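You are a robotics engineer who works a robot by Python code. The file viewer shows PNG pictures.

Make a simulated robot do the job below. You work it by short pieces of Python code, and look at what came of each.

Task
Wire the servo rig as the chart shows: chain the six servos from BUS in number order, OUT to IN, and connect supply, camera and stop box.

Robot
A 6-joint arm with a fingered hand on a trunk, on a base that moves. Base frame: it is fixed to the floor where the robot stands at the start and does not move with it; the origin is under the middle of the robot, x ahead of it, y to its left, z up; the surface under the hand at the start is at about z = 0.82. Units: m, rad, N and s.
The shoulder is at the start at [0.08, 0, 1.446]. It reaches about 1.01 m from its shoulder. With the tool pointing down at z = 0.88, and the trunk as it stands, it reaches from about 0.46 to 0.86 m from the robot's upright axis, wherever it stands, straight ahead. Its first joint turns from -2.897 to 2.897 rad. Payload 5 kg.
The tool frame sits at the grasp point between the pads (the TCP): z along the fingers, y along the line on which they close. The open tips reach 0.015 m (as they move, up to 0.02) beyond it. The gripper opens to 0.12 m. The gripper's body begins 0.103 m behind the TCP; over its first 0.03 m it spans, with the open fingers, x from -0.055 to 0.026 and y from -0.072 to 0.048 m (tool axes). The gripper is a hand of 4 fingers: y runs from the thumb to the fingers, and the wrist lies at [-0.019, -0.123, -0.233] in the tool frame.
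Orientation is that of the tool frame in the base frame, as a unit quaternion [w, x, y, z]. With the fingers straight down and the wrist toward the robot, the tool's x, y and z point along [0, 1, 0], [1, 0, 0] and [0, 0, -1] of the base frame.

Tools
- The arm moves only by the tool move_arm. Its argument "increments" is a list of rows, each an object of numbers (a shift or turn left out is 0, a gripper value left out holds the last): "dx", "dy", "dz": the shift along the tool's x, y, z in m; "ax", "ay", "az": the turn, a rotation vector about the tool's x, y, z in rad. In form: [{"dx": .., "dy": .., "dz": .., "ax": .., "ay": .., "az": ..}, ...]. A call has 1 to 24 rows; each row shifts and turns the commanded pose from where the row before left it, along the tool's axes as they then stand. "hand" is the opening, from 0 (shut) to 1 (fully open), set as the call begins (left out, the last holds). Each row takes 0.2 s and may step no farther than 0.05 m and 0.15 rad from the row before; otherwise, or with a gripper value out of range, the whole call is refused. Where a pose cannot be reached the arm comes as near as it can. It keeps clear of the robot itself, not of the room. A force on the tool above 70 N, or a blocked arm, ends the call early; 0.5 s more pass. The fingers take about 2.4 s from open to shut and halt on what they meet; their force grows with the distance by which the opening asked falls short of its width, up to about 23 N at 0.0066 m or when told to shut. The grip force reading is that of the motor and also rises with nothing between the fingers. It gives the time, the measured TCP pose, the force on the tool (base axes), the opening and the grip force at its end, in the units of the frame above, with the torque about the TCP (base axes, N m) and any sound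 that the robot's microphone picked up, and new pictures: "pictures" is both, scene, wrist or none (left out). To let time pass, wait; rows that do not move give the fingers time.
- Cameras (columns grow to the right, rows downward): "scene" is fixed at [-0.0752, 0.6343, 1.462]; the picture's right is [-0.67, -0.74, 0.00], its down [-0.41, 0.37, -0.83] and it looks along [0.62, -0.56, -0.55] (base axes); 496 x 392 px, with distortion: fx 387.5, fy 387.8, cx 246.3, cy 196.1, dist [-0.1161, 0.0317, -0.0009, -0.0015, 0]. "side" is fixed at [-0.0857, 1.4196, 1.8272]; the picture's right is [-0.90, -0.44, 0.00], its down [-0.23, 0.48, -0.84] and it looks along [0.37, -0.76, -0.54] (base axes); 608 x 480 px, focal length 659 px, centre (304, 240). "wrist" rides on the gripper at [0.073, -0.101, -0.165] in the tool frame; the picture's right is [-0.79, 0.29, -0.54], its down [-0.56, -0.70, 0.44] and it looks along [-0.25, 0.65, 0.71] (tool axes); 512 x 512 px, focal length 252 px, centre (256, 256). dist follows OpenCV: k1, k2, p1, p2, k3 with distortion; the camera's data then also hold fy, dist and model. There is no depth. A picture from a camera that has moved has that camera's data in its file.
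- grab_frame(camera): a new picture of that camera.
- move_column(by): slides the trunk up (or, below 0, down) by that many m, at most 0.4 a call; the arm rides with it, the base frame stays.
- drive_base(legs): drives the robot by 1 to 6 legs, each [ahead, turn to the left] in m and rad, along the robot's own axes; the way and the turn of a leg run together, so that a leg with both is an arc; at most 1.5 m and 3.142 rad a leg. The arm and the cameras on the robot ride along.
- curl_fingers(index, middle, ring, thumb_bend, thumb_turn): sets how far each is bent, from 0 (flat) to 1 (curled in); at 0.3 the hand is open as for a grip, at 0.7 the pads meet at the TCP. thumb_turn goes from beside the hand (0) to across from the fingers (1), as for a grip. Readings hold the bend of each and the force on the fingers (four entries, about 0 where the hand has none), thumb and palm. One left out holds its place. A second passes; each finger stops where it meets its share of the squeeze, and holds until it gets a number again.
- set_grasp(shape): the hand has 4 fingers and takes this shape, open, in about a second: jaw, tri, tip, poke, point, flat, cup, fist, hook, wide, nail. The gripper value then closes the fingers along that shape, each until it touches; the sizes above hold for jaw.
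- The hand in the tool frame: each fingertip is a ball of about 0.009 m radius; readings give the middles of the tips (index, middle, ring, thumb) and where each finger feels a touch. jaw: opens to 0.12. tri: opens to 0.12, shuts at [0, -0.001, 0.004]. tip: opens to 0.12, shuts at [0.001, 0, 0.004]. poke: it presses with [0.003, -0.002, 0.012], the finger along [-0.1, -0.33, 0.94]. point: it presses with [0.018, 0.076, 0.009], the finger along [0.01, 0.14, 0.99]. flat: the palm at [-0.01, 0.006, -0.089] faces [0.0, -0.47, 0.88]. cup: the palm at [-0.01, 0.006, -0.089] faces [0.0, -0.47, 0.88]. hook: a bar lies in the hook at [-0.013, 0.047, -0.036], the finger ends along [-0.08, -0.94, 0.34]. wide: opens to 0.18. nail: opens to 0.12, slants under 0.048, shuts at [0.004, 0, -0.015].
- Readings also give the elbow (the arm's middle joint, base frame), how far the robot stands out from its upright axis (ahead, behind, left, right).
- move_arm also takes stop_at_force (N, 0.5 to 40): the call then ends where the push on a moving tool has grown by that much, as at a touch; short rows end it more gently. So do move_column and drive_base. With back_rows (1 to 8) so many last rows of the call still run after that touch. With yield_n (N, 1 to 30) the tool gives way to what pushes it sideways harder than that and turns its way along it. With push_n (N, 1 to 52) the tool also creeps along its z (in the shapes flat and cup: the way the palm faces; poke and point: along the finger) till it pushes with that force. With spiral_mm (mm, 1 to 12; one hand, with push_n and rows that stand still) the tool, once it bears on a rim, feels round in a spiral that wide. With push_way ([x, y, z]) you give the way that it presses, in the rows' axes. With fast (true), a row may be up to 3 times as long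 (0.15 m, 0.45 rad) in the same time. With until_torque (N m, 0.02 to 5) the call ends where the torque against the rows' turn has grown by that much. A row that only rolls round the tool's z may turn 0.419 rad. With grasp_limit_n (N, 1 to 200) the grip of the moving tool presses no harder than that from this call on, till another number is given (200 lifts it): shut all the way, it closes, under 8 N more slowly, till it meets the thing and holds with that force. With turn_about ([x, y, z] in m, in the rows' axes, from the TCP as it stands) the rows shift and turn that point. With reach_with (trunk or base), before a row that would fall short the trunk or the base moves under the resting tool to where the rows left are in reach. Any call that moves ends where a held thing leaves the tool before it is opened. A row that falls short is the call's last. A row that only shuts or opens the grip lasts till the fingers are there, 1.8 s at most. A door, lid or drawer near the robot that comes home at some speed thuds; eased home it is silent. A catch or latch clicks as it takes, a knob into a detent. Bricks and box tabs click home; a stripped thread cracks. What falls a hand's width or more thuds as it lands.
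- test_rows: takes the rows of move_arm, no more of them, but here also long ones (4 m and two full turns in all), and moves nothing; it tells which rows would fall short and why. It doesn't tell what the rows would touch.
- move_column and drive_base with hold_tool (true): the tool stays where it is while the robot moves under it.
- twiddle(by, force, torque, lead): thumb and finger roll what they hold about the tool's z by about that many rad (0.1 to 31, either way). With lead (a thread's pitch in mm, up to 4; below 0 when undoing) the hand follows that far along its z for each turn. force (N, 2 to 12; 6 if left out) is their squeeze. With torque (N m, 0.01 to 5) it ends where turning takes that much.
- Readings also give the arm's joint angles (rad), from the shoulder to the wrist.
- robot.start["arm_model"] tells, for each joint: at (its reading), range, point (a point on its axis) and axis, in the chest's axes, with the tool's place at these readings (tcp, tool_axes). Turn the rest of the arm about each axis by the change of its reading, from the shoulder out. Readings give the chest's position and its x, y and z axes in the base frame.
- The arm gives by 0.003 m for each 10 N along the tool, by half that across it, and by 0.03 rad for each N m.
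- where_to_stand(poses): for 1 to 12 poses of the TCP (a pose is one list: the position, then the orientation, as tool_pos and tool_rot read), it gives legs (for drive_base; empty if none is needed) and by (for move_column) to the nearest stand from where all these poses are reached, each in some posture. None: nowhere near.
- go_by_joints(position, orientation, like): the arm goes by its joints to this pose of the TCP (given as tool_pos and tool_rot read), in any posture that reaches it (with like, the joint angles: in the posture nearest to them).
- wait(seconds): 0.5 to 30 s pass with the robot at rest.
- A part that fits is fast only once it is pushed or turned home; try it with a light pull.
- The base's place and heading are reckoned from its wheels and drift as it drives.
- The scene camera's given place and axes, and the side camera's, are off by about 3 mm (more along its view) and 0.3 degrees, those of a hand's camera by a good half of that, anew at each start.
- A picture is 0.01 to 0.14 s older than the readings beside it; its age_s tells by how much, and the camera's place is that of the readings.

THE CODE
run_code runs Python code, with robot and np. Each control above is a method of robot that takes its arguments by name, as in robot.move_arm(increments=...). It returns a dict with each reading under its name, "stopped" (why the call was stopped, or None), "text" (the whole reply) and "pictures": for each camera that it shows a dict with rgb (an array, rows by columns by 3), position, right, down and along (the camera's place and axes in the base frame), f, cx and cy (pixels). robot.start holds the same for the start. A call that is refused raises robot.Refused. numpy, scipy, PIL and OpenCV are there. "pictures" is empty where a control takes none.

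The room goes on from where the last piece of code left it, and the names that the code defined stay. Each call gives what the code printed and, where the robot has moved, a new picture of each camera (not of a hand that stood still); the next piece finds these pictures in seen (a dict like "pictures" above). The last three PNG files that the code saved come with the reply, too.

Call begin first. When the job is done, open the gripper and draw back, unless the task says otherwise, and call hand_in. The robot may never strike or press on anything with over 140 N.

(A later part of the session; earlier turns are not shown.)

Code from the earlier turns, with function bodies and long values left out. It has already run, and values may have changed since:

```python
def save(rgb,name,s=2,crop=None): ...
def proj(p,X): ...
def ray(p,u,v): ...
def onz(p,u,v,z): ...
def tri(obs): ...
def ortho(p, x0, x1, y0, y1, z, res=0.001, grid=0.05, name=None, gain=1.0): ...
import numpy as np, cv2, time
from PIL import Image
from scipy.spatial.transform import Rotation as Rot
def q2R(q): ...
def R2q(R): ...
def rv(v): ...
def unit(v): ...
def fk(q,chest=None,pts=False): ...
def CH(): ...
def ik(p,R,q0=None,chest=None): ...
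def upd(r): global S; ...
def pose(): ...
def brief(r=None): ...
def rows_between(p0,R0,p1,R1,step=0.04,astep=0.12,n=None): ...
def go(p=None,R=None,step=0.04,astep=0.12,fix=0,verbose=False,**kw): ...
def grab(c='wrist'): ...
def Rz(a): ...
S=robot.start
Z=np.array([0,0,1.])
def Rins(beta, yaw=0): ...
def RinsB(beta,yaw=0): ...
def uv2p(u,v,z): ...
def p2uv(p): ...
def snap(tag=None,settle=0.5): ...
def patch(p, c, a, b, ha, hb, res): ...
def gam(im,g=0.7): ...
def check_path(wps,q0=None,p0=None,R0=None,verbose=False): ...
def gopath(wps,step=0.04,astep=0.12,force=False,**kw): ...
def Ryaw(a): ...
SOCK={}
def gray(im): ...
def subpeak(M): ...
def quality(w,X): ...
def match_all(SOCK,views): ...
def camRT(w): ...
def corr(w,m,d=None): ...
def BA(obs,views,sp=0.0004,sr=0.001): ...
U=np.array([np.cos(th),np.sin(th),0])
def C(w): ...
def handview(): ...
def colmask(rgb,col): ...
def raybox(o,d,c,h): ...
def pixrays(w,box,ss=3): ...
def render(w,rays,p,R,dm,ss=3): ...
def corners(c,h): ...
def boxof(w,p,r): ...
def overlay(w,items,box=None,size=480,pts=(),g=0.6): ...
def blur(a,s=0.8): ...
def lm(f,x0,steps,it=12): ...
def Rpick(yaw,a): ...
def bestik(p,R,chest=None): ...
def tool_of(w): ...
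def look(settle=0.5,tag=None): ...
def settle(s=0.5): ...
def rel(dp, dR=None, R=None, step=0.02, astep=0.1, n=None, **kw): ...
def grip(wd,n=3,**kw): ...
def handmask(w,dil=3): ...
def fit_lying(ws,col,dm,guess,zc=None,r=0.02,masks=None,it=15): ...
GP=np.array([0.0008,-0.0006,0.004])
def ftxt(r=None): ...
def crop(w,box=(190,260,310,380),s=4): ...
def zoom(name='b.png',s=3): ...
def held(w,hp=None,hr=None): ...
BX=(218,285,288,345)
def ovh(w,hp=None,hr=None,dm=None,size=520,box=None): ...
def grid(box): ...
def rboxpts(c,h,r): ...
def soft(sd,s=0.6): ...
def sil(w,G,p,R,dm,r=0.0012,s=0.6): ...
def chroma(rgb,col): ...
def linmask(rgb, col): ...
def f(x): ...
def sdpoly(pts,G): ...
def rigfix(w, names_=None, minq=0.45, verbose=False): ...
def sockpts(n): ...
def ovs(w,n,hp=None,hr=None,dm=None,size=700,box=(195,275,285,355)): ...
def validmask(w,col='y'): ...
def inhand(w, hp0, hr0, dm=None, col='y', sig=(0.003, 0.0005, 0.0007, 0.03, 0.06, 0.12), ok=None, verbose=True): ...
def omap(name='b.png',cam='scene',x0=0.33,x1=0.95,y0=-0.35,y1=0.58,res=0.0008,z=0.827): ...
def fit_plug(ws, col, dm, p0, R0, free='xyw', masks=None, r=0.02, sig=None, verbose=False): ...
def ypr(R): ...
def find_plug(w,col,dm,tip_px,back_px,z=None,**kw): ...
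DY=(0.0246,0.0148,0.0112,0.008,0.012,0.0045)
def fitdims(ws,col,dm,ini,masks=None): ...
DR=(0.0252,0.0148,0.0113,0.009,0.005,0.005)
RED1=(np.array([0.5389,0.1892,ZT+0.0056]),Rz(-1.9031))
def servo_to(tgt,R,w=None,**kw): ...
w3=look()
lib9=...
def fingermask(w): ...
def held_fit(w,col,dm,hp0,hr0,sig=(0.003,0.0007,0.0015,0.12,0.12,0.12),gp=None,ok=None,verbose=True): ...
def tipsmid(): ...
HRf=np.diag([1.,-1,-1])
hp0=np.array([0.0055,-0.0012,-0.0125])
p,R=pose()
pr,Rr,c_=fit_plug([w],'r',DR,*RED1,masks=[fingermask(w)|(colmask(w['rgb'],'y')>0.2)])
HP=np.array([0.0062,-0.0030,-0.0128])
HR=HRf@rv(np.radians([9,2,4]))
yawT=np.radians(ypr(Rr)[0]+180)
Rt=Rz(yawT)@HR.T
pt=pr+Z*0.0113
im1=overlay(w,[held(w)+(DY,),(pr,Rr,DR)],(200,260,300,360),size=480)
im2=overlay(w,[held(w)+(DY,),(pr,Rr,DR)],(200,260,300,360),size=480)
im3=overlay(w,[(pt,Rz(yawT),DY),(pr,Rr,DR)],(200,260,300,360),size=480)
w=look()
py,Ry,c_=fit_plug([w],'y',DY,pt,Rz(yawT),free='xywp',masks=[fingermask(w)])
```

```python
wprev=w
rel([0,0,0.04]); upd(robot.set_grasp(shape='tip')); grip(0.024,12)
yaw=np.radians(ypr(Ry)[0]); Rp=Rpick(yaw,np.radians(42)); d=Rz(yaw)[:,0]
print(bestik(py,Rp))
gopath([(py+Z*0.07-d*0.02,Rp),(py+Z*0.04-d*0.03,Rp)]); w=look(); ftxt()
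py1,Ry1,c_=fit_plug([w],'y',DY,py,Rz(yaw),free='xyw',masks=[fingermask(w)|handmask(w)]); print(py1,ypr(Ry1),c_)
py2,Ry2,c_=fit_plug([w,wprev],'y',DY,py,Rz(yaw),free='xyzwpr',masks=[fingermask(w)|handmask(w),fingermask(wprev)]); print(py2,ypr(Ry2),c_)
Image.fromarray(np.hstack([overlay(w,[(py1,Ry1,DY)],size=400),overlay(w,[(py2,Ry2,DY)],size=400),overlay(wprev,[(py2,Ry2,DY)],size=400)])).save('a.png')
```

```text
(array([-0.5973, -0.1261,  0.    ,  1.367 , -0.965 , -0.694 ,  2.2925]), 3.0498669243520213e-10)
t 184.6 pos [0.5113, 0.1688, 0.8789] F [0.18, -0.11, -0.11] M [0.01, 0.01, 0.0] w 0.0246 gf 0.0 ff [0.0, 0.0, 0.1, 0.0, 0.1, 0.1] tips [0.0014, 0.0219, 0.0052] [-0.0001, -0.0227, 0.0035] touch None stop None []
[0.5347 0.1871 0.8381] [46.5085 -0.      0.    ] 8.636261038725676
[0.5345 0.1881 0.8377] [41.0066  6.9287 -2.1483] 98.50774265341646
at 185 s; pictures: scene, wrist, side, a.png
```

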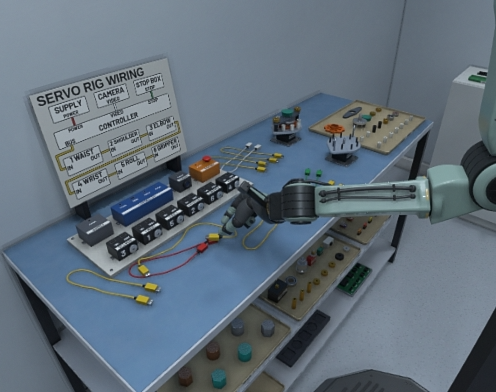

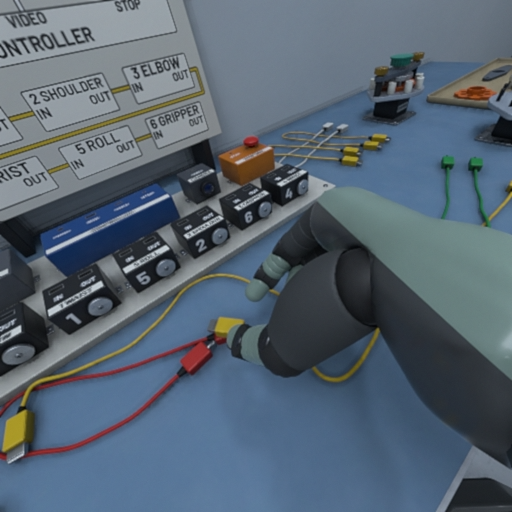

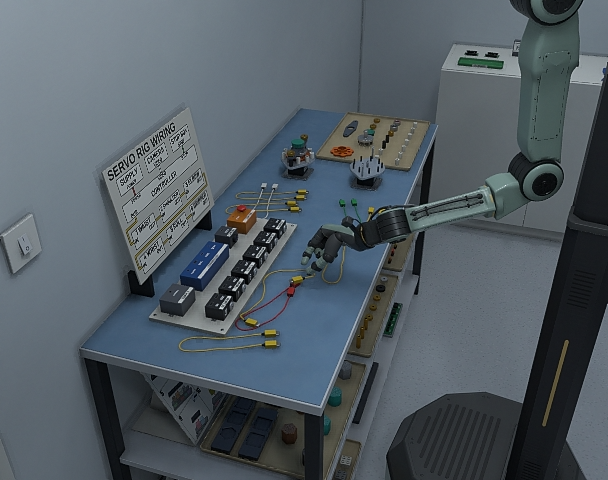

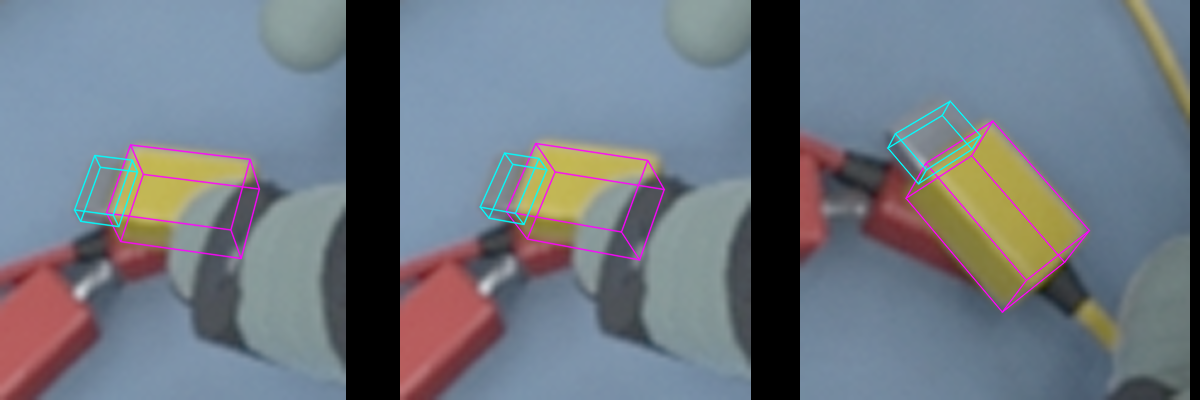

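```python
lib10=r'''
def bodymask(w,col,k=None):
    M=linmask(w['rgb'],col); return M
def fit_plug(ws,col,dm,p0,R0,free='xyw',masks=None,r=0.02,sig=None,verbose=False,coarse=True):
    dat=[]
    for k,w in enumerate(ws):
        bx=boxof(w,p0,r); M=linmask(w['rgb'],col)
        ok=np.ones(M.shape,np.float32) if masks is None or masks[k] is None else 1-(masks[k]>0).astype(np.float32)
        dat.append([w,grid(bx),M[bx[1]:bx[3],bx[0]:bx[2]],ok[bx[1]:bx[3],bx[0]:bx[2]]])
    idx=['xyzwpr'.index(c) for c in free]; st=np.array([2e-4]*3+[0.015]*3)[idx]
    def mk(x):
        y=np.zeros(6); y[idx]=x
        return p0+y[:3],Rz(y[3])@R0@rv([0,y[4],0])@rv([y[5],0,0])
    x=np.zeros(len(idx))
    for s in ((4.0,1.5,0) if coarse else (1.5,0)):
        if s<2:
            p,R=mk(x)
            for d_ in dat:
                near=cv2.dilate((sil(d_[0],d_[1],p,R,dm,r=0.001)[0]>0.3).astype(np.uint8),np.ones((9,9) if s else (5,5),np.uint8)); d_[3]=d_[3]*near
        def f(x):
            p,R=mk(x); o=[]
            for w,G,M,ok in dat:
                e=((sil(w,G,p,R,dm,r=0.001)[0]-M)*ok).astype(np.float32); o.append((blur(e,s) if s else e).ravel())
            return np.concatenate(o+[x/st*0.004])
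        x,rr=lm(f,x,st,12)
    return mk(x)+(float(rr@rr),)
def hm(w): return fingermask(w)|handmask(w)
'''
exec(lib10)
rel(-d*0.012-Z*0.008); w=look()
py,Ry,c_=fit_plug([w],'y',DY,py1,Ry1,masks=[fingermask(w)]); print(py,ypr(Ry),c_); im1=overlay(w,[(py,Ry,DY)],size=420)
yaw=np.radians(ypr(Ry)[0]); Rp=Rpick(yaw,np.radians(42)); d=Rz(yaw)[:,0]
tgt=py-d*0.0045+Z*0.0003-Rp@GP
servo_to(tgt+Z*0.016,Rp,w,step=0.01); w=look()
servo_to(tgt,Rp,w,step=0.003,stop_at_force=2.5); ftxt(); w=look(); print(tool_of(w)[0]-tgt)
im2=overlay(w,[(py,Ry,DY)],BX,size=420)
Image.fromarray(np.hstack([im1,im2,crop(w,(200,265,305,370))])).save('a.png')
```

```text
[0.536  0.1888 0.8381] [46.8343 -0.      0.    ] 26.13228354025743
t 188.9 pos [0.531, 0.1837, 0.8418] F [-1.2, -0.1, -0.7] M [-0.01, -0.03, 0.0] w 0.0246 gf 0.1 ff [0.0, 0.0, 0.0, 0.0, 0.1, 0.0] tips [0.0014, 0.0219, 0.0052] [-0.0001, -0.0227, 0.0035] touch None stop None []
[-0.0003  0.0006  0.0005]
at 189 s; pictures: scene, wrist, side, a.png
```

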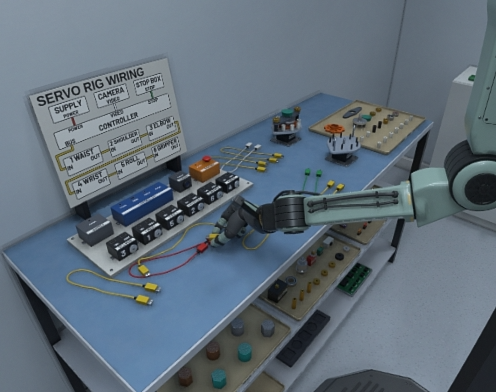

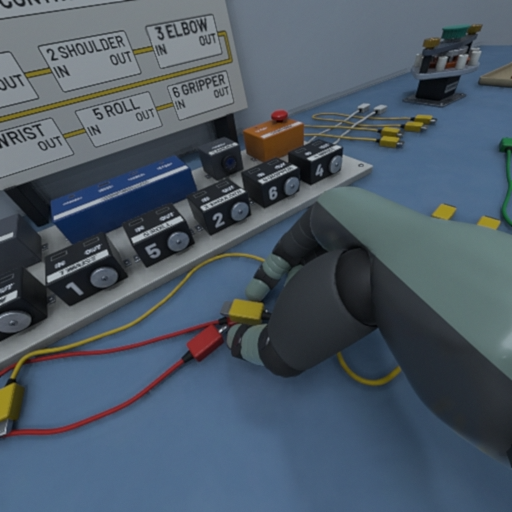

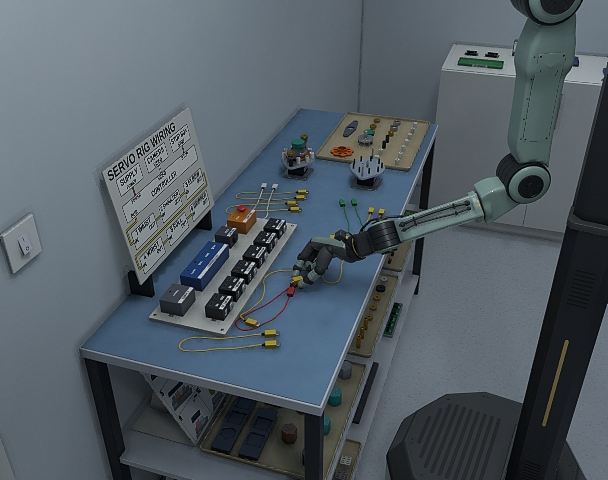

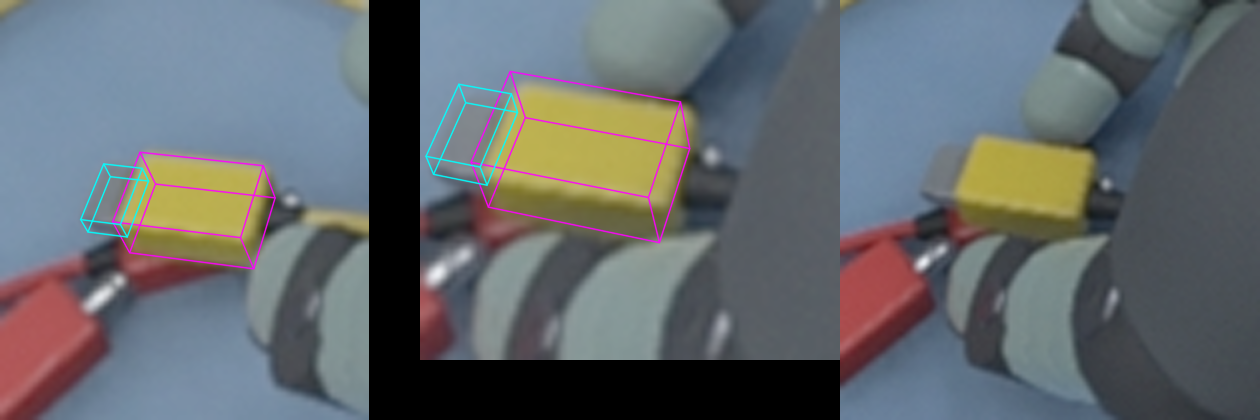

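```python
py,Ry,c_=fit_plug([w],'y',DY,py,Ry,masks=[fingermask(w)],coarse=False); print(py,ypr(Ry),c_)
yaw=np.radians(ypr(Ry)[0]); Rp=Rpick(yaw,np.radians(42)); d=Rz(yaw)[:,0]
tgt=py-d*0.0045+Z*0.0003-Rp@GP
servo_to(tgt,Rp,w,step=0.003); w=look()
py,Ry,c_=fit_plug([w],'y',DY,py,Ry,masks=[fingermask(w)],coarse=False); p,R=tool_of(w); HP=R.T@(py-p); HR=R.T@Ry; print(HP,HR.T@(HP-GP))
im0=ovh(w,size=420)
upd(robot.move_arm(increments=[{}]*8,hand=0,grasp_limit_n=6)); ftxt()
upd(robot.move_arm(increments=[{}]*6,hand=0,grasp_limit_n=200)); ftxt()
rel([0,0,0.03],step=0.005); w=look(); ftxt()
HP0,HR0=HP.copy(),HR.copy()
HP,HR=held_fit(w,'y',DY,HP0,HR0,sig=(0.001,0.001,0.0005,0.05,0.05,0.1),gp=GP,ok=validmask(w))
Image.fromarray(np.hstack([im0,ovh(w,size=420)])[:370]).save('a.png')
```

```text
[0.5345 0.1885 0.8381] [50.6204 -0.      0.    ] 22.307193946645054
[ 0.0046 -0.0021  0.0062] [0.0043 0.0014 0.0008]
t 192.9 pos [0.5298, 0.183, 0.8401] F [-0.08, -0.01, 0.31] M [0.02, -0.01, 0.0] w 0.0136 gf 3.5 ff [2.8, 0.0, 0.0, 0.0, 2.6, 0.0] tips [0.0019, 0.0145, 0.0044] [0.0008, -0.0166, 0.0035] touch [[0.0019, 0.0074, 0.0056], None, None, [-0.001, -0.0084, 0.0034]] stop None []
t 194.2 pos [0.5298, 0.1829, 0.8401] F [0.03, 0.1, -0.1] M [0.02, 0.02, 0.03] w 0.0127 gf 9.9 ff [9.2, 0.1, 0.1, 0.0, 9.1, 0.0] tips [0.0019, 0.0145, 0.0044] [0.0002, -0.0158, 0.0032] touch [[0.0023, 0.0067, 0.0054], None, None, [0.0002, -0.0087, 0.0024]] stop None []
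t 196.4 pos [0.5282, 0.1809, 0.8701] F [0.08, -0.01, 0.21] M [0.04, -0.02, 0.02] w 0.0127 gf 10.2 ff [9.0, 0.0, 0.0, 0.0, 9.3, 0.1] tips [0.0019, 0.0145, 0.0044] [0.0002, -0.0158, 0.0032] touch [[0.0017, 0.0064, 0.0048], None, None, [0.0012, -0.0082, 0.002]] stop None []
held mm [-1.22 -1.15 -0.27] deg [-0.1 -1.8  3.4] cost 87
at 196 s; pictures: scene, wrist, side, a.png
```

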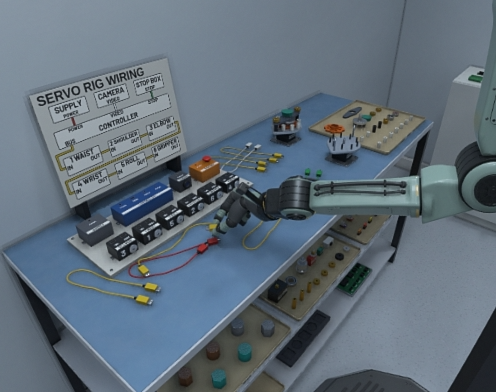

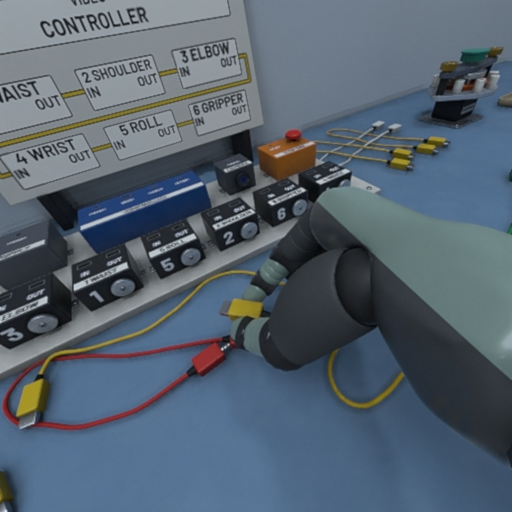

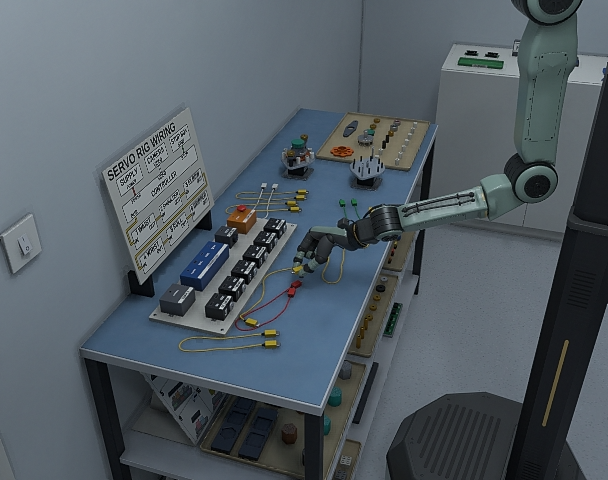

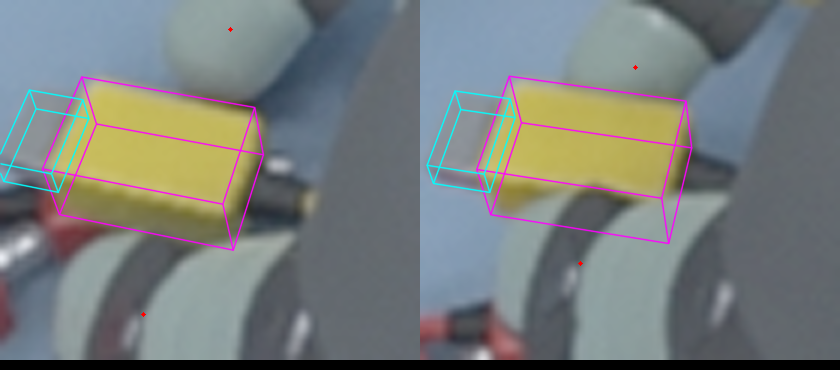

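```python
lib11=r'''
def validmask(w,col='y'):
    ok=np.zeros((512,512),np.uint8)
    cv2.fillPoly(ok,[np.array([[200,280],[272,280],[269,305],[267,314],[254,315],[247,313],[240,315],[233,318],[229,323],[226,335],[226,345],[200,345]])],1)
    return ok.astype(np.float32)
def tipof(hp,hr,dm): return hp+hr[:,0]*(dm[0]/2+dm[3])
def Rsock(sign=1):
    # plug frame when seated: x down, z (its former top) toward the robot
    x=-Z; z=-U*sign; return np.array([x,np.cross(z,x),z]).T
def report(w,n,dm=None,Rs=None):
    dm=dm or DM; Rs=Rsock() if Rs is None else Rs
    p,R=tool_of(w); t=p+R@tipof(HP,HR,dm)-SOCK[n]; e=Rot.from_matrix(R@HR@Rs.T).as_rotvec()
    print('tip-socket uvz mm',(p2uv(t)*1000).round(2),'tilt about u,v,z deg',np.degrees(p2uv(e)).round(1))
    return t,e
def align(w,n,h,dm=None,Rs=None,rot=1.0,**kw):
    dm=dm or DM; Rs=Rsock() if Rs is None else Rs
    p,R=tool_of(w); Rt=Rs@HR.T; Rt=rv(Rot.from_matrix(Rt@R.T).as_rotvec()*rot)@R
    return servo_to(SOCK[n]+Z*h-Rt@tipof(HP,HR,dm),Rt,w,**kw)
'''
exec(lib11); DM=DY
print(Rsock(),Rins(np.radians(48))@HR0)
Ri=Rsock()@HR.T
p,R=pose()
gopath([((0.52,0.21,0.90),Rpick(np.radians(110),np.radians(25))),((0.57,0.28,0.93),Rins(np.radians(25),np.radians(-15))),(SOCK['1IN']+Z*0.03-Ri@tipof(HP,HR,DM),Ri)],step=0.02,astep=0.08)
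w=look(); ftxt(); align(w,'1IN',0.008,step=0.01); w=look(); w,_=rigfix(w,verbose=True)
HP1,HR1=HP.copy(),HR.copy()
HP,HR=held_fit(w,'y',DY,HP1,HR1,sig=(0.001,0.0005,0.0005,0.04,0.1,0.1),gp=GP,ok=validmask(w)); report(w,'1IN')
Image.fromarray(np.hstack([ovs(w,'1IN',size=630),crop(w,(195,275,285,365),7)])[:560]).save('a.png')
```

```text
[[-0.      0.1309 -0.9914]
 [-0.     -0.9914 -0.1309]
 [-1.      0.     -0.    ]] [[-0.005   0.1239 -0.9923]
 [-0.0107 -0.9923 -0.1238]
 [-0.9999  0.01    0.0063]]
t 205.8 pos [0.6688, 0.3242, 0.9222] F [0.09, -0.12, 0.02] M [0.01, 0.03, -0.01] w 0.0112 gf 10.1 ff [9.1, 0.1, 0.1, 0.0, 9.4, 0.0] tips [0.0021, 0.0132, 0.0052] [0.0002, -0.0158, 0.0032] touch [[0.0016, 0.0072, 0.0051], None, None, [-0.0001, -0.0096, 0.0026]] stop None []
rigfix [('1OUT', 0.74), ('5IN', 0.87)] [-0.32 -0.43  0.5 ] 0.03
held mm [-0.01  0.3  -0.26] deg [ 0.4  2.4 -2.1] cost 152
tip-socket uvz mm [ 0.17 -1.05  5.5 ] tilt about u,v,z deg [ 2.1 -2.4 -0.6]
at 207 s; pictures: scene, wrist, side, a.png
```

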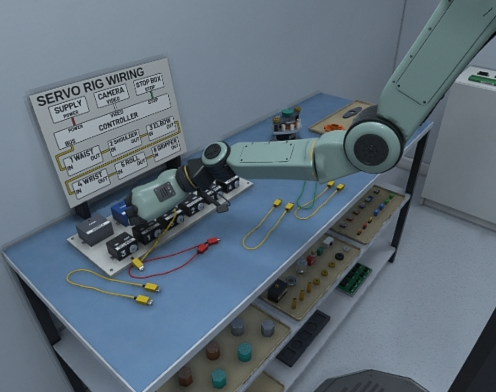

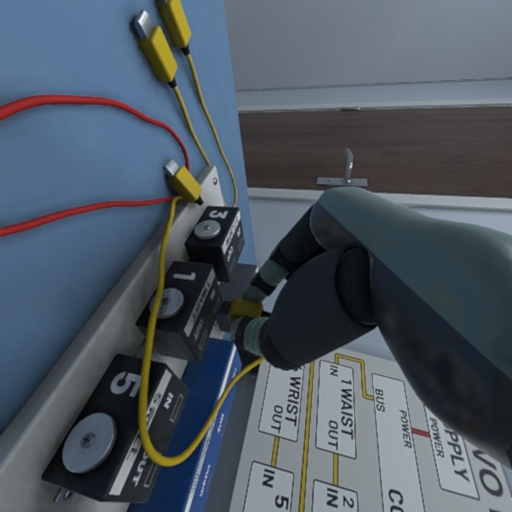

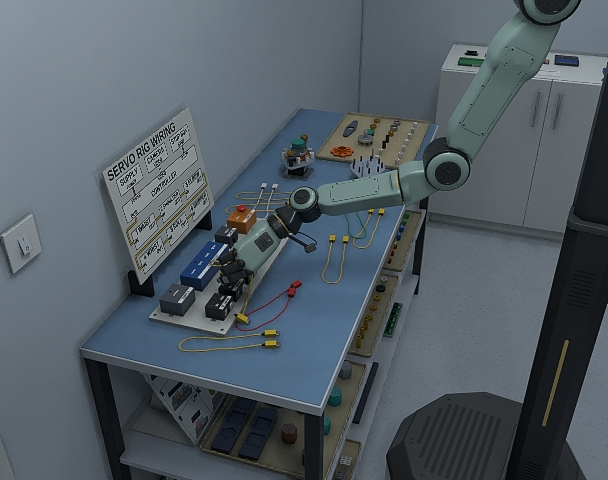

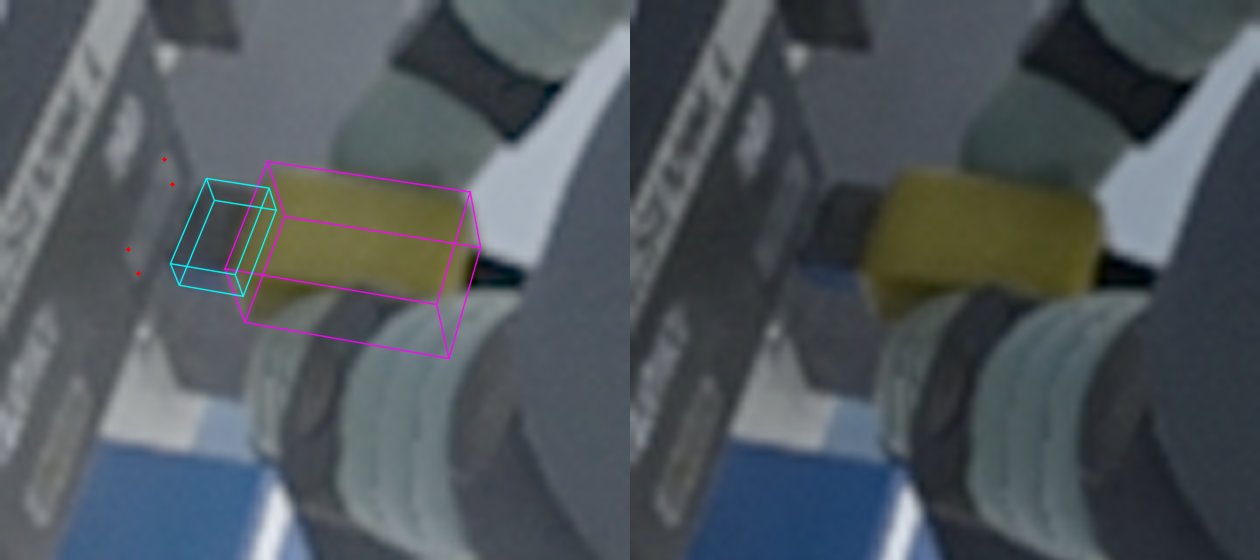

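```python
def stepF(dp,still=3,R=None):
    R=pose()[1] if R is None else R
    d=R.T@np.array(dp,float)
    r=upd(robot.move_arm(increments=[dict(dx=float(d[0]),dy=float(d[1]),dz=float(d[2]))]+[{}]*still))
    return p2uv(np.array(r['mean force']))
def extra(r=None):
    r=r or S
    return [l for l in r['text'].split('\n') if any(k in l.lower() for k in ('sound','heard','click','thud','stopped','sank','snap','went'))]
align(w,'1IN',0.003,step=0.005); w=look(); w,_=rigfix(w,verbose=True); t,e=report(w,'1IN')
rel([-t[0],-t[1],0]); settle(); h=t[2]
for i in range(14):
    F=stepF([0,0,-0.001]); h-=0.001
    print('h %.1f'%(h*1000),F.round(1),S['tool_pos'][2],extra())
    if F[2]>4 or np.hypot(F[0],F[1])>4: break
w=look(); w,_=rigfix(w,verbose=True); report(w,'1IN'); ftxt()
Image.fromarray(np.hstack([ovs(w,'1IN',size=630),crop(w,(195,275,285,365),7)])[:560]).save('a.png')
```

```text
rigfix [('1IN', 0.82), ('1OUT', 0.8), ('5IN', 0.89)] [-0.51  0.05  0.45] 0.18
tip-socket uvz mm [0.98 0.62 2.24] tilt about u,v,z deg [ 0.1 -0.  -0. ]
h 1.2 [ 0.  -0.1 -0.1] 0.8935 []
h 0.2 [-0.1 -0.3 -0. ] 0.8936 []
h -0.8 [-0.1 -0.4  1.4] 0.8919 []
h -1.8 [0.1 0.  1.6] 0.8923 []
h -2.8 [-0.1 -0.7  2.4] 0.8918 []
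h -3.8 [0.4 1.3 3. ] 0.8909 []
h -4.8 [0. 1. 5.] 0.8902 []
rigfix [('1OUT', 0.74), ('5IN', 0.91)] [-0.31 -0.24 -0.72] 0.02
tip-socket uvz mm [-0.11  0.27 -1.41] tilt about u,v,z deg [ 0.2 -0.2 -0.2]
t 216.8 pos [0.6659, 0.3234, 0.8903] F [0.23, 0.38, 4.82] M [-0.04, -0.04, 0.0] w 0.0115 gf 23.0 ff [21.7, 0.0, 0.0, 0.0, 21.9, 0.0] tips [0.0037, 0.0122, 0.0049] [0.0, -0.0149, 0.0027] touch [[0.0035, 0.0086, 0.0042], None, None, [0.0003, -0.0082, 0.0035]] stop None []
at 217 s; pictures: scene, wrist, side, a.png
```

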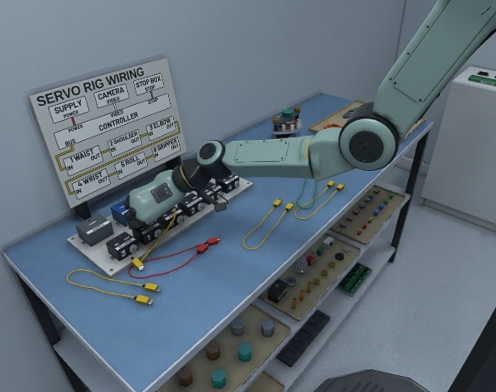

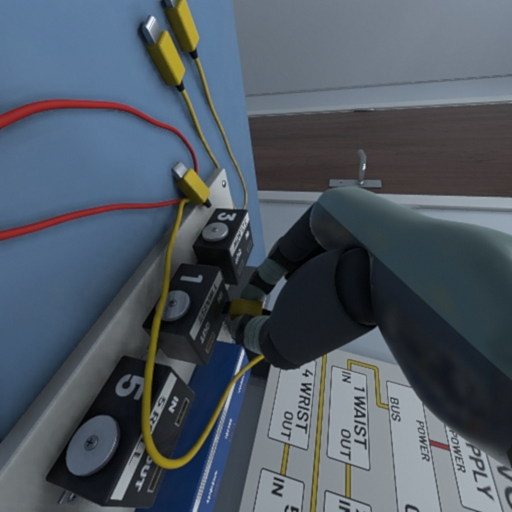

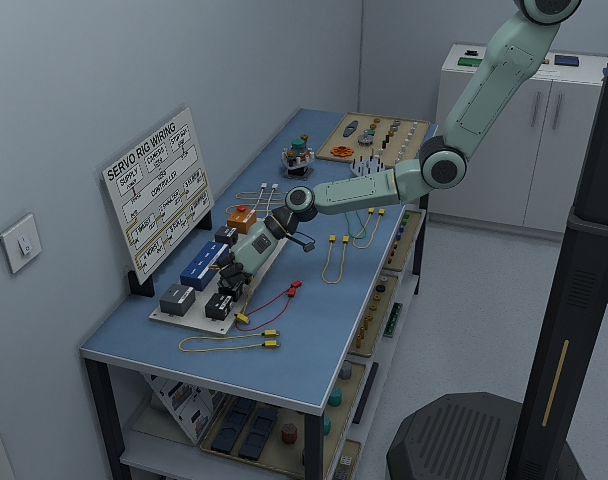

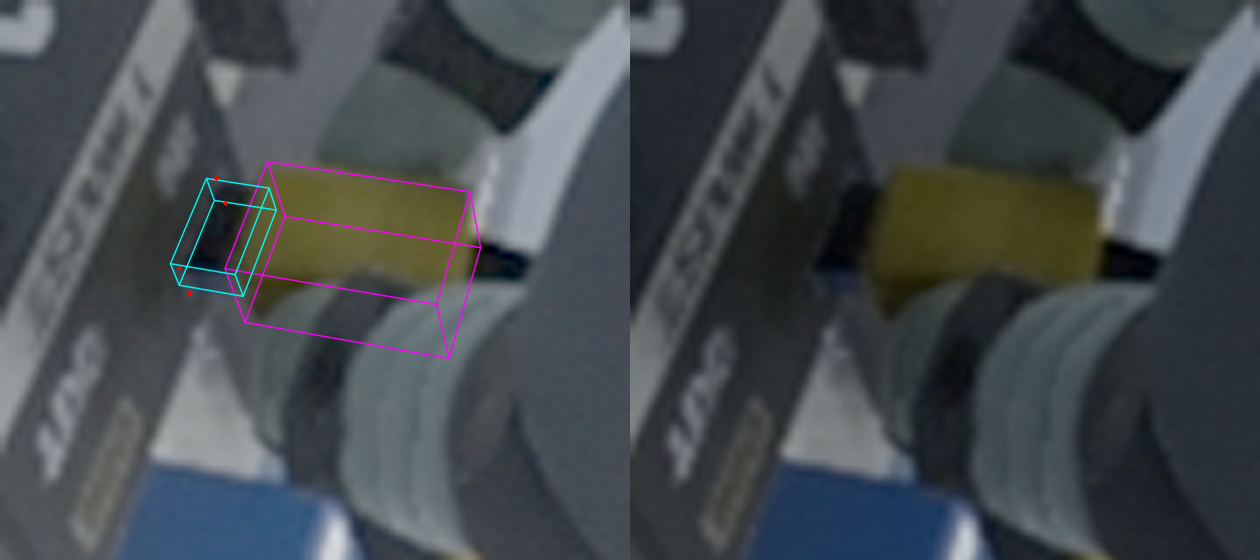

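```python
for i in range(12):
    F=stepF([0,0,-0.001]); h-=0.001
    print('h %.1f'%(h*1000),F.round(1),S['tool_pos'][2],S['fingertips'][0],S['fingertips'][3],extra())
    if F[2]>11 or np.hypot(F[0],F[1])>5: break
w=look(); w,_=rigfix(w,verbose=True); report(w,'1IN'); ftxt()
Image.fromarray(np.hstack([ovs(w,'1IN',size=630),crop(w,(195,275,285,365),7)])[:560]).save('a.png')
```

```text
h -5.8 [-0.1  0.3  6.1] 0.8901 [0.0037, 0.0122, 0.0049] [0.0016, -0.0142, 0.0028] []
h -6.8 [-0.1 -0.   6.6] 0.8889 [0.0037, 0.0122, 0.0049] [0.0016, -0.0142, 0.0028] []
h -7.8 [-0.4 -0.3  7.9] 0.8884 [0.0037, 0.0122, 0.0049] [0.0016, -0.0142, 0.0028] []
h -8.8 [-0.8 -0.7  9.4] 0.8899 [0.0037, 0.0122, 0.0049] [0.0016, -0.0142, 0.0028] []
h -9.8 [-0.5 -1.1 10.2] 0.8875 [0.0037, 0.0122, 0.0049] [0.0016, -0.0142, 0.0028] []
h -10.8 [-0.8 -1.   9.5] 0.8852 [0.0037, 0.0122, 0.0049] [0.0019, -0.0146, 0.003] ['heard: snap']
h -11.8 [-1.4 -1.2  9.8] 0.8847 [0.0037, 0.0122, 0.0049] [0.0019, -0.0146, 0.003] []
h -12.8 [-0.6 -1.6 10.5] 0.8849 [0.0037, 0.0122, 0.0049] [0.0019, -0.0146, 0.003] []
h -13.8 [-1.  -2.2 11.8] 0.8847 [0.0037, 0.0122, 0.0049] [0.0019, -0.0146, 0.003] []
rigfix [('5IN', 0.89)] [-0.34  0.15 -0.81] 0.01
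tip-socket uvz mm [ 1.08 -0.32 -7.39] tilt about u,v,z deg [-0.1 -0.2  0.3]
t 225.9 pos [0.668, 0.323, 0.8847] F [-0.45, -2.39, 11.91] M [-0.03, 0.01, 0.0] w 0.0113 gf 22.5 ff [21.8, 0.1, 0.0, 0.0, 24.3, 0.0] tips [0.0037, 0.0122, 0.0049] [0.0019, -0.0146, 0.003] touch [[0.0028, 0.0067, 0.0039], None, None, [0.0024, -0.0084, 0.0035]] stop None []
at 226 s; pictures: scene, wrist, side, a.png
```

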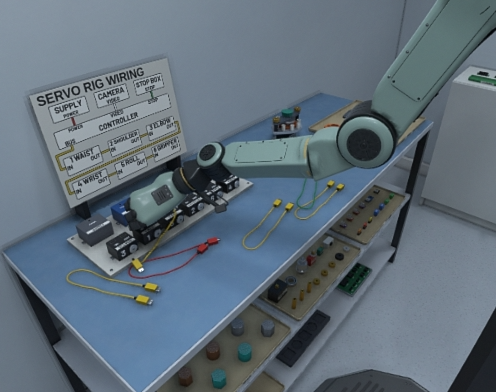

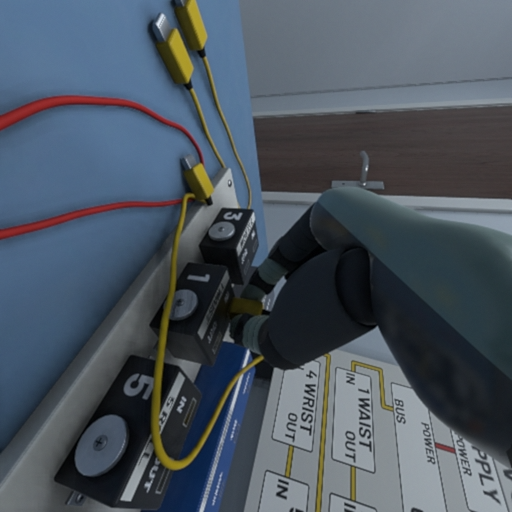

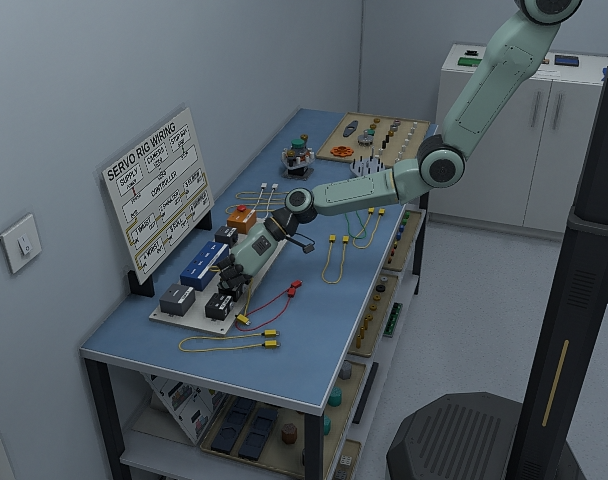

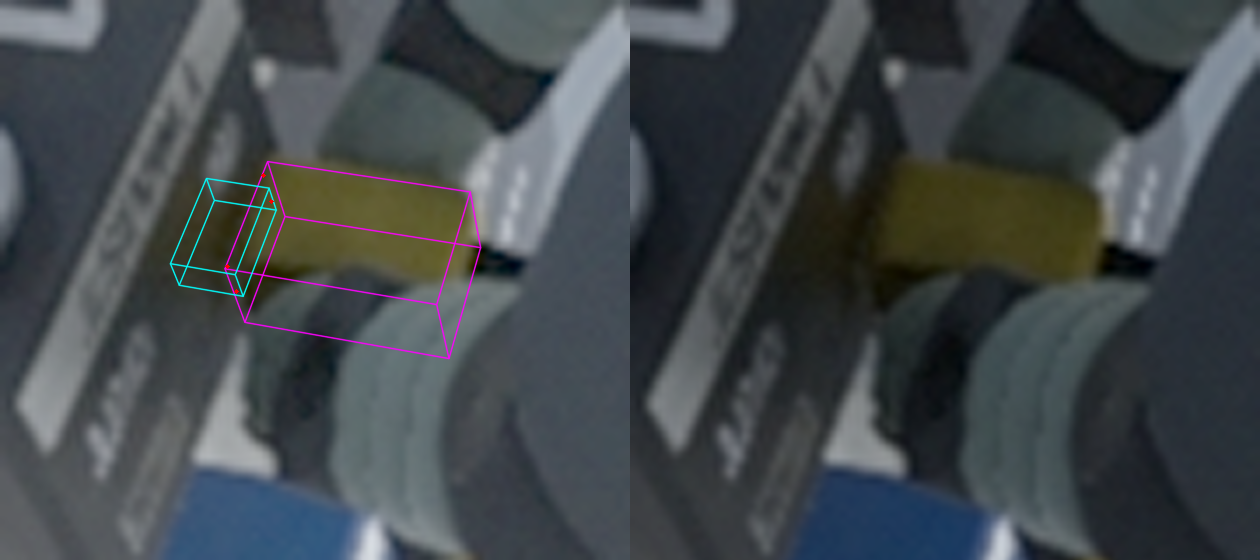

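```python
for i in range(12):
    F=stepF([0,0,0.001]); h+=0.001
    print('h %.1f'%(h*1000),F.round(1),S['tool_pos'][2],extra())
    if F[2]<-2.5: break
F=stepF([0,0,-0.001]); print(F)
grip(0.026,4); ftxt()
p,R=pose()
rel(-R[:,2]*0.012+Z*0.003,step=0.005); w1=look(); rel(-U*0.03+Z*0.02,step=0.01); w=look(); w,_=rigfix(w,verbose=True)
pS=SOCK['1IN']+Z*DY[0]/2
ps,Rs_,c_=fit_plug([w],'y',DY,pS,Rsock(),free='z',masks=[fingermask(w)],coarse=False); print((ps-pS)*1000,c_)
Image.fromarray(np.hstack([overlay(w,[(ps,Rs_,DY)],size=450),overlay(w,[],boxof(w,ps,0.022),size=450)])).save('a.png'); zoom('b.png')
```

```text
h -12.8 [-0.6 -2.3 11. ] 0.8847 []
h -11.8 [-0.3 -2.   9. ] 0.8849 []
h -10.8 [ 0.1 -2.1  6.9] 0.8852 []
h -9.8 [ 0.3 -1.9  7.3] 0.8852 []
h -8.8 [ 0.5 -1.9  4.4] 0.8841 []
h -7.8 [ 0.8 -2.3  2.9] 0.8842 []
h -6.8 [ 1.2 -1.7  0.8] 0.8836 []
h -5.8 [ 2.  -2.1 -0.8] 0.8837 []
h -4.8 [ 1.8 -1.5 -3.4] 0.8839 []
[ 0.5084 -1.8021 -3.59  ]
t 237.0 pos [0.6671, 0.323, 0.8869] F [-0.02, -0.37, -0.93] M [0.0, 0.0, -0.01] w 0.0296 gf 0.0 ff [0.1, 0.0, 0.0, 0.1, 0.0, 0.0] tips [0.0016, 0.0222, 0.0046] [-0.0003, -0.0245, 0.0036] touch None stop None []
rigfix [('1OUT', 0.87), ('5IN', 0.9)] [-1.02  0.1   0.54] 0.07
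[ 0.      0.     -0.6006] 45.51556160755368
at 240 s; pictures: scene, wrist, side, a.png, b.png
```

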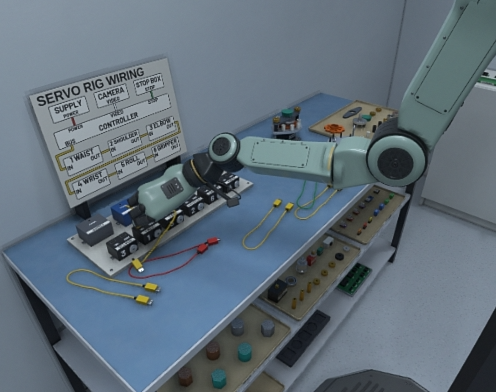

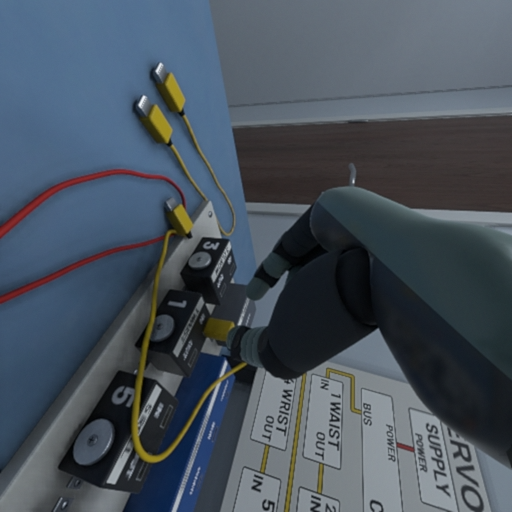

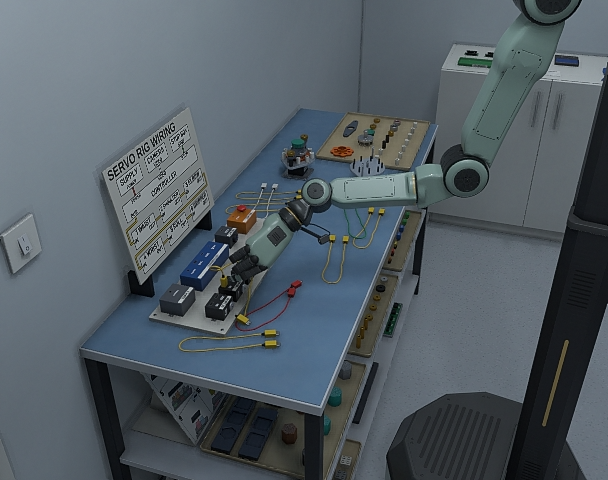

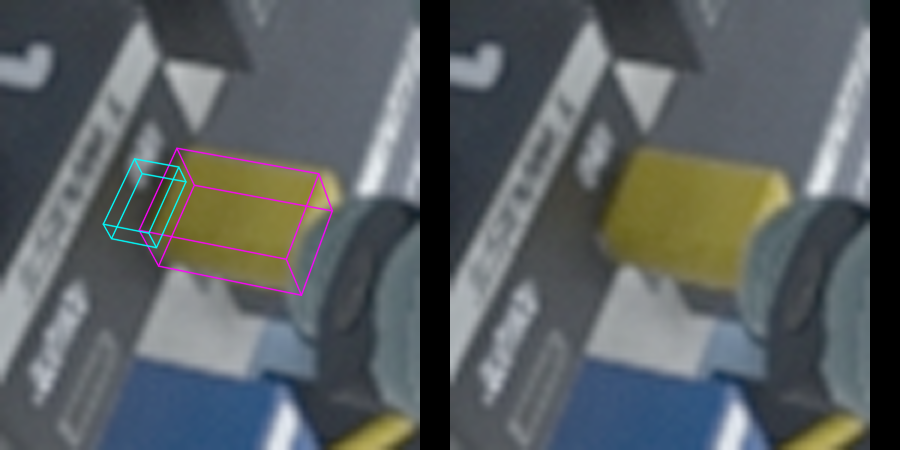

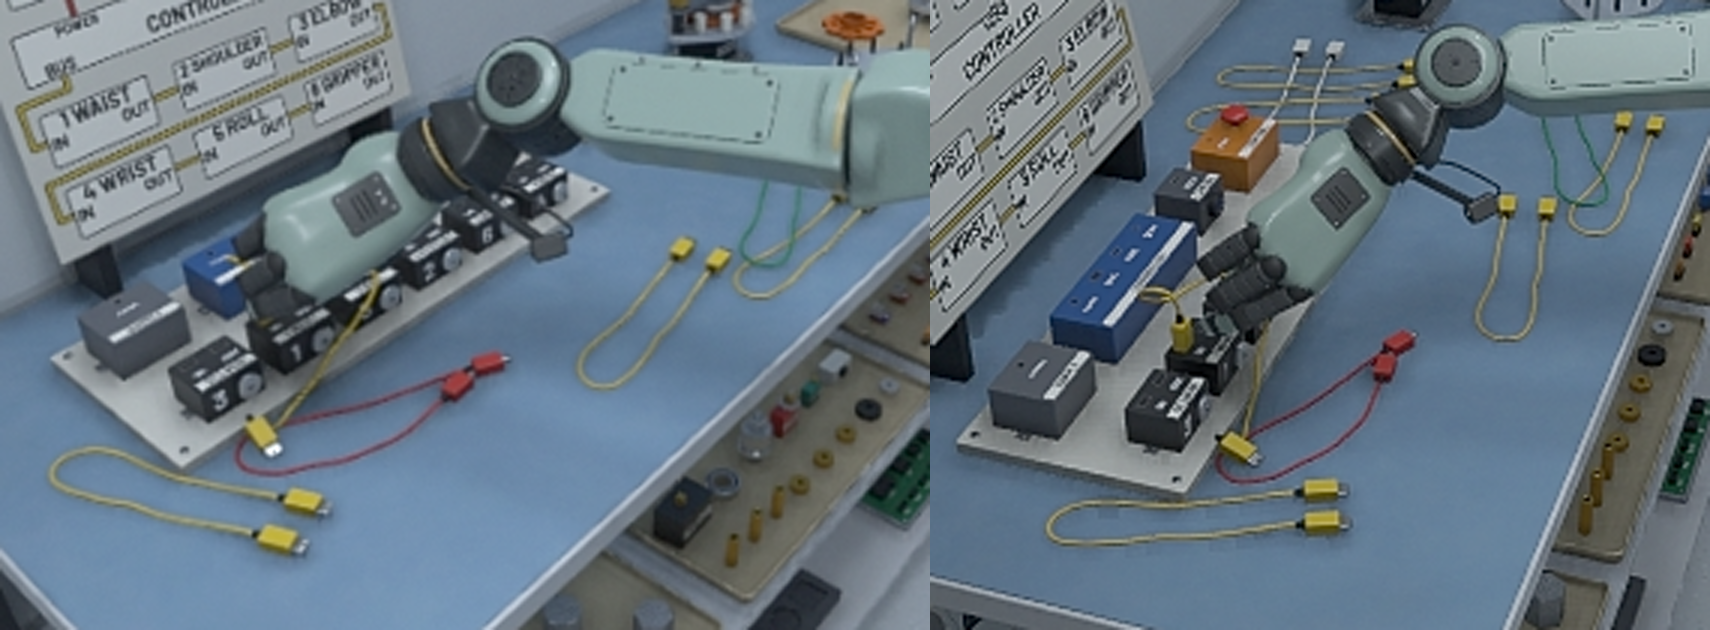

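```python
DONE={'1IN':'Y2'}
p,R=pose()
rel(-R[:,2]*0.07+Z*0.01,step=0.01,stop_at_force=3); ftxt()
gopath([((0.56,0.30,1.0),Rins(np.radians(20)))]); w1=look()
gopath([((0.58,0.33,0.95),Ryaw(np.radians(40)))]); w=look()
save(gam(w1['rgb']),'a.png',3,(40,120,340,420)); zoom('b.png')
```

```text
t 243.8 pos [0.5755, 0.3089, 0.9744] F [0.2, 0.3, 0.1] M [-0.01, -0.02, 0.0] w 0.0296 gf 0.1 ff [0.0, 0.1, 0.0, 0.0, 0.0, 0.0] tips [0.0016, 0.0222, 0.0046] [-0.0003, -0.0245, 0.0036] touch None stop None []
at 248 s; pictures: scene, wrist, side, a.png, b.png
```

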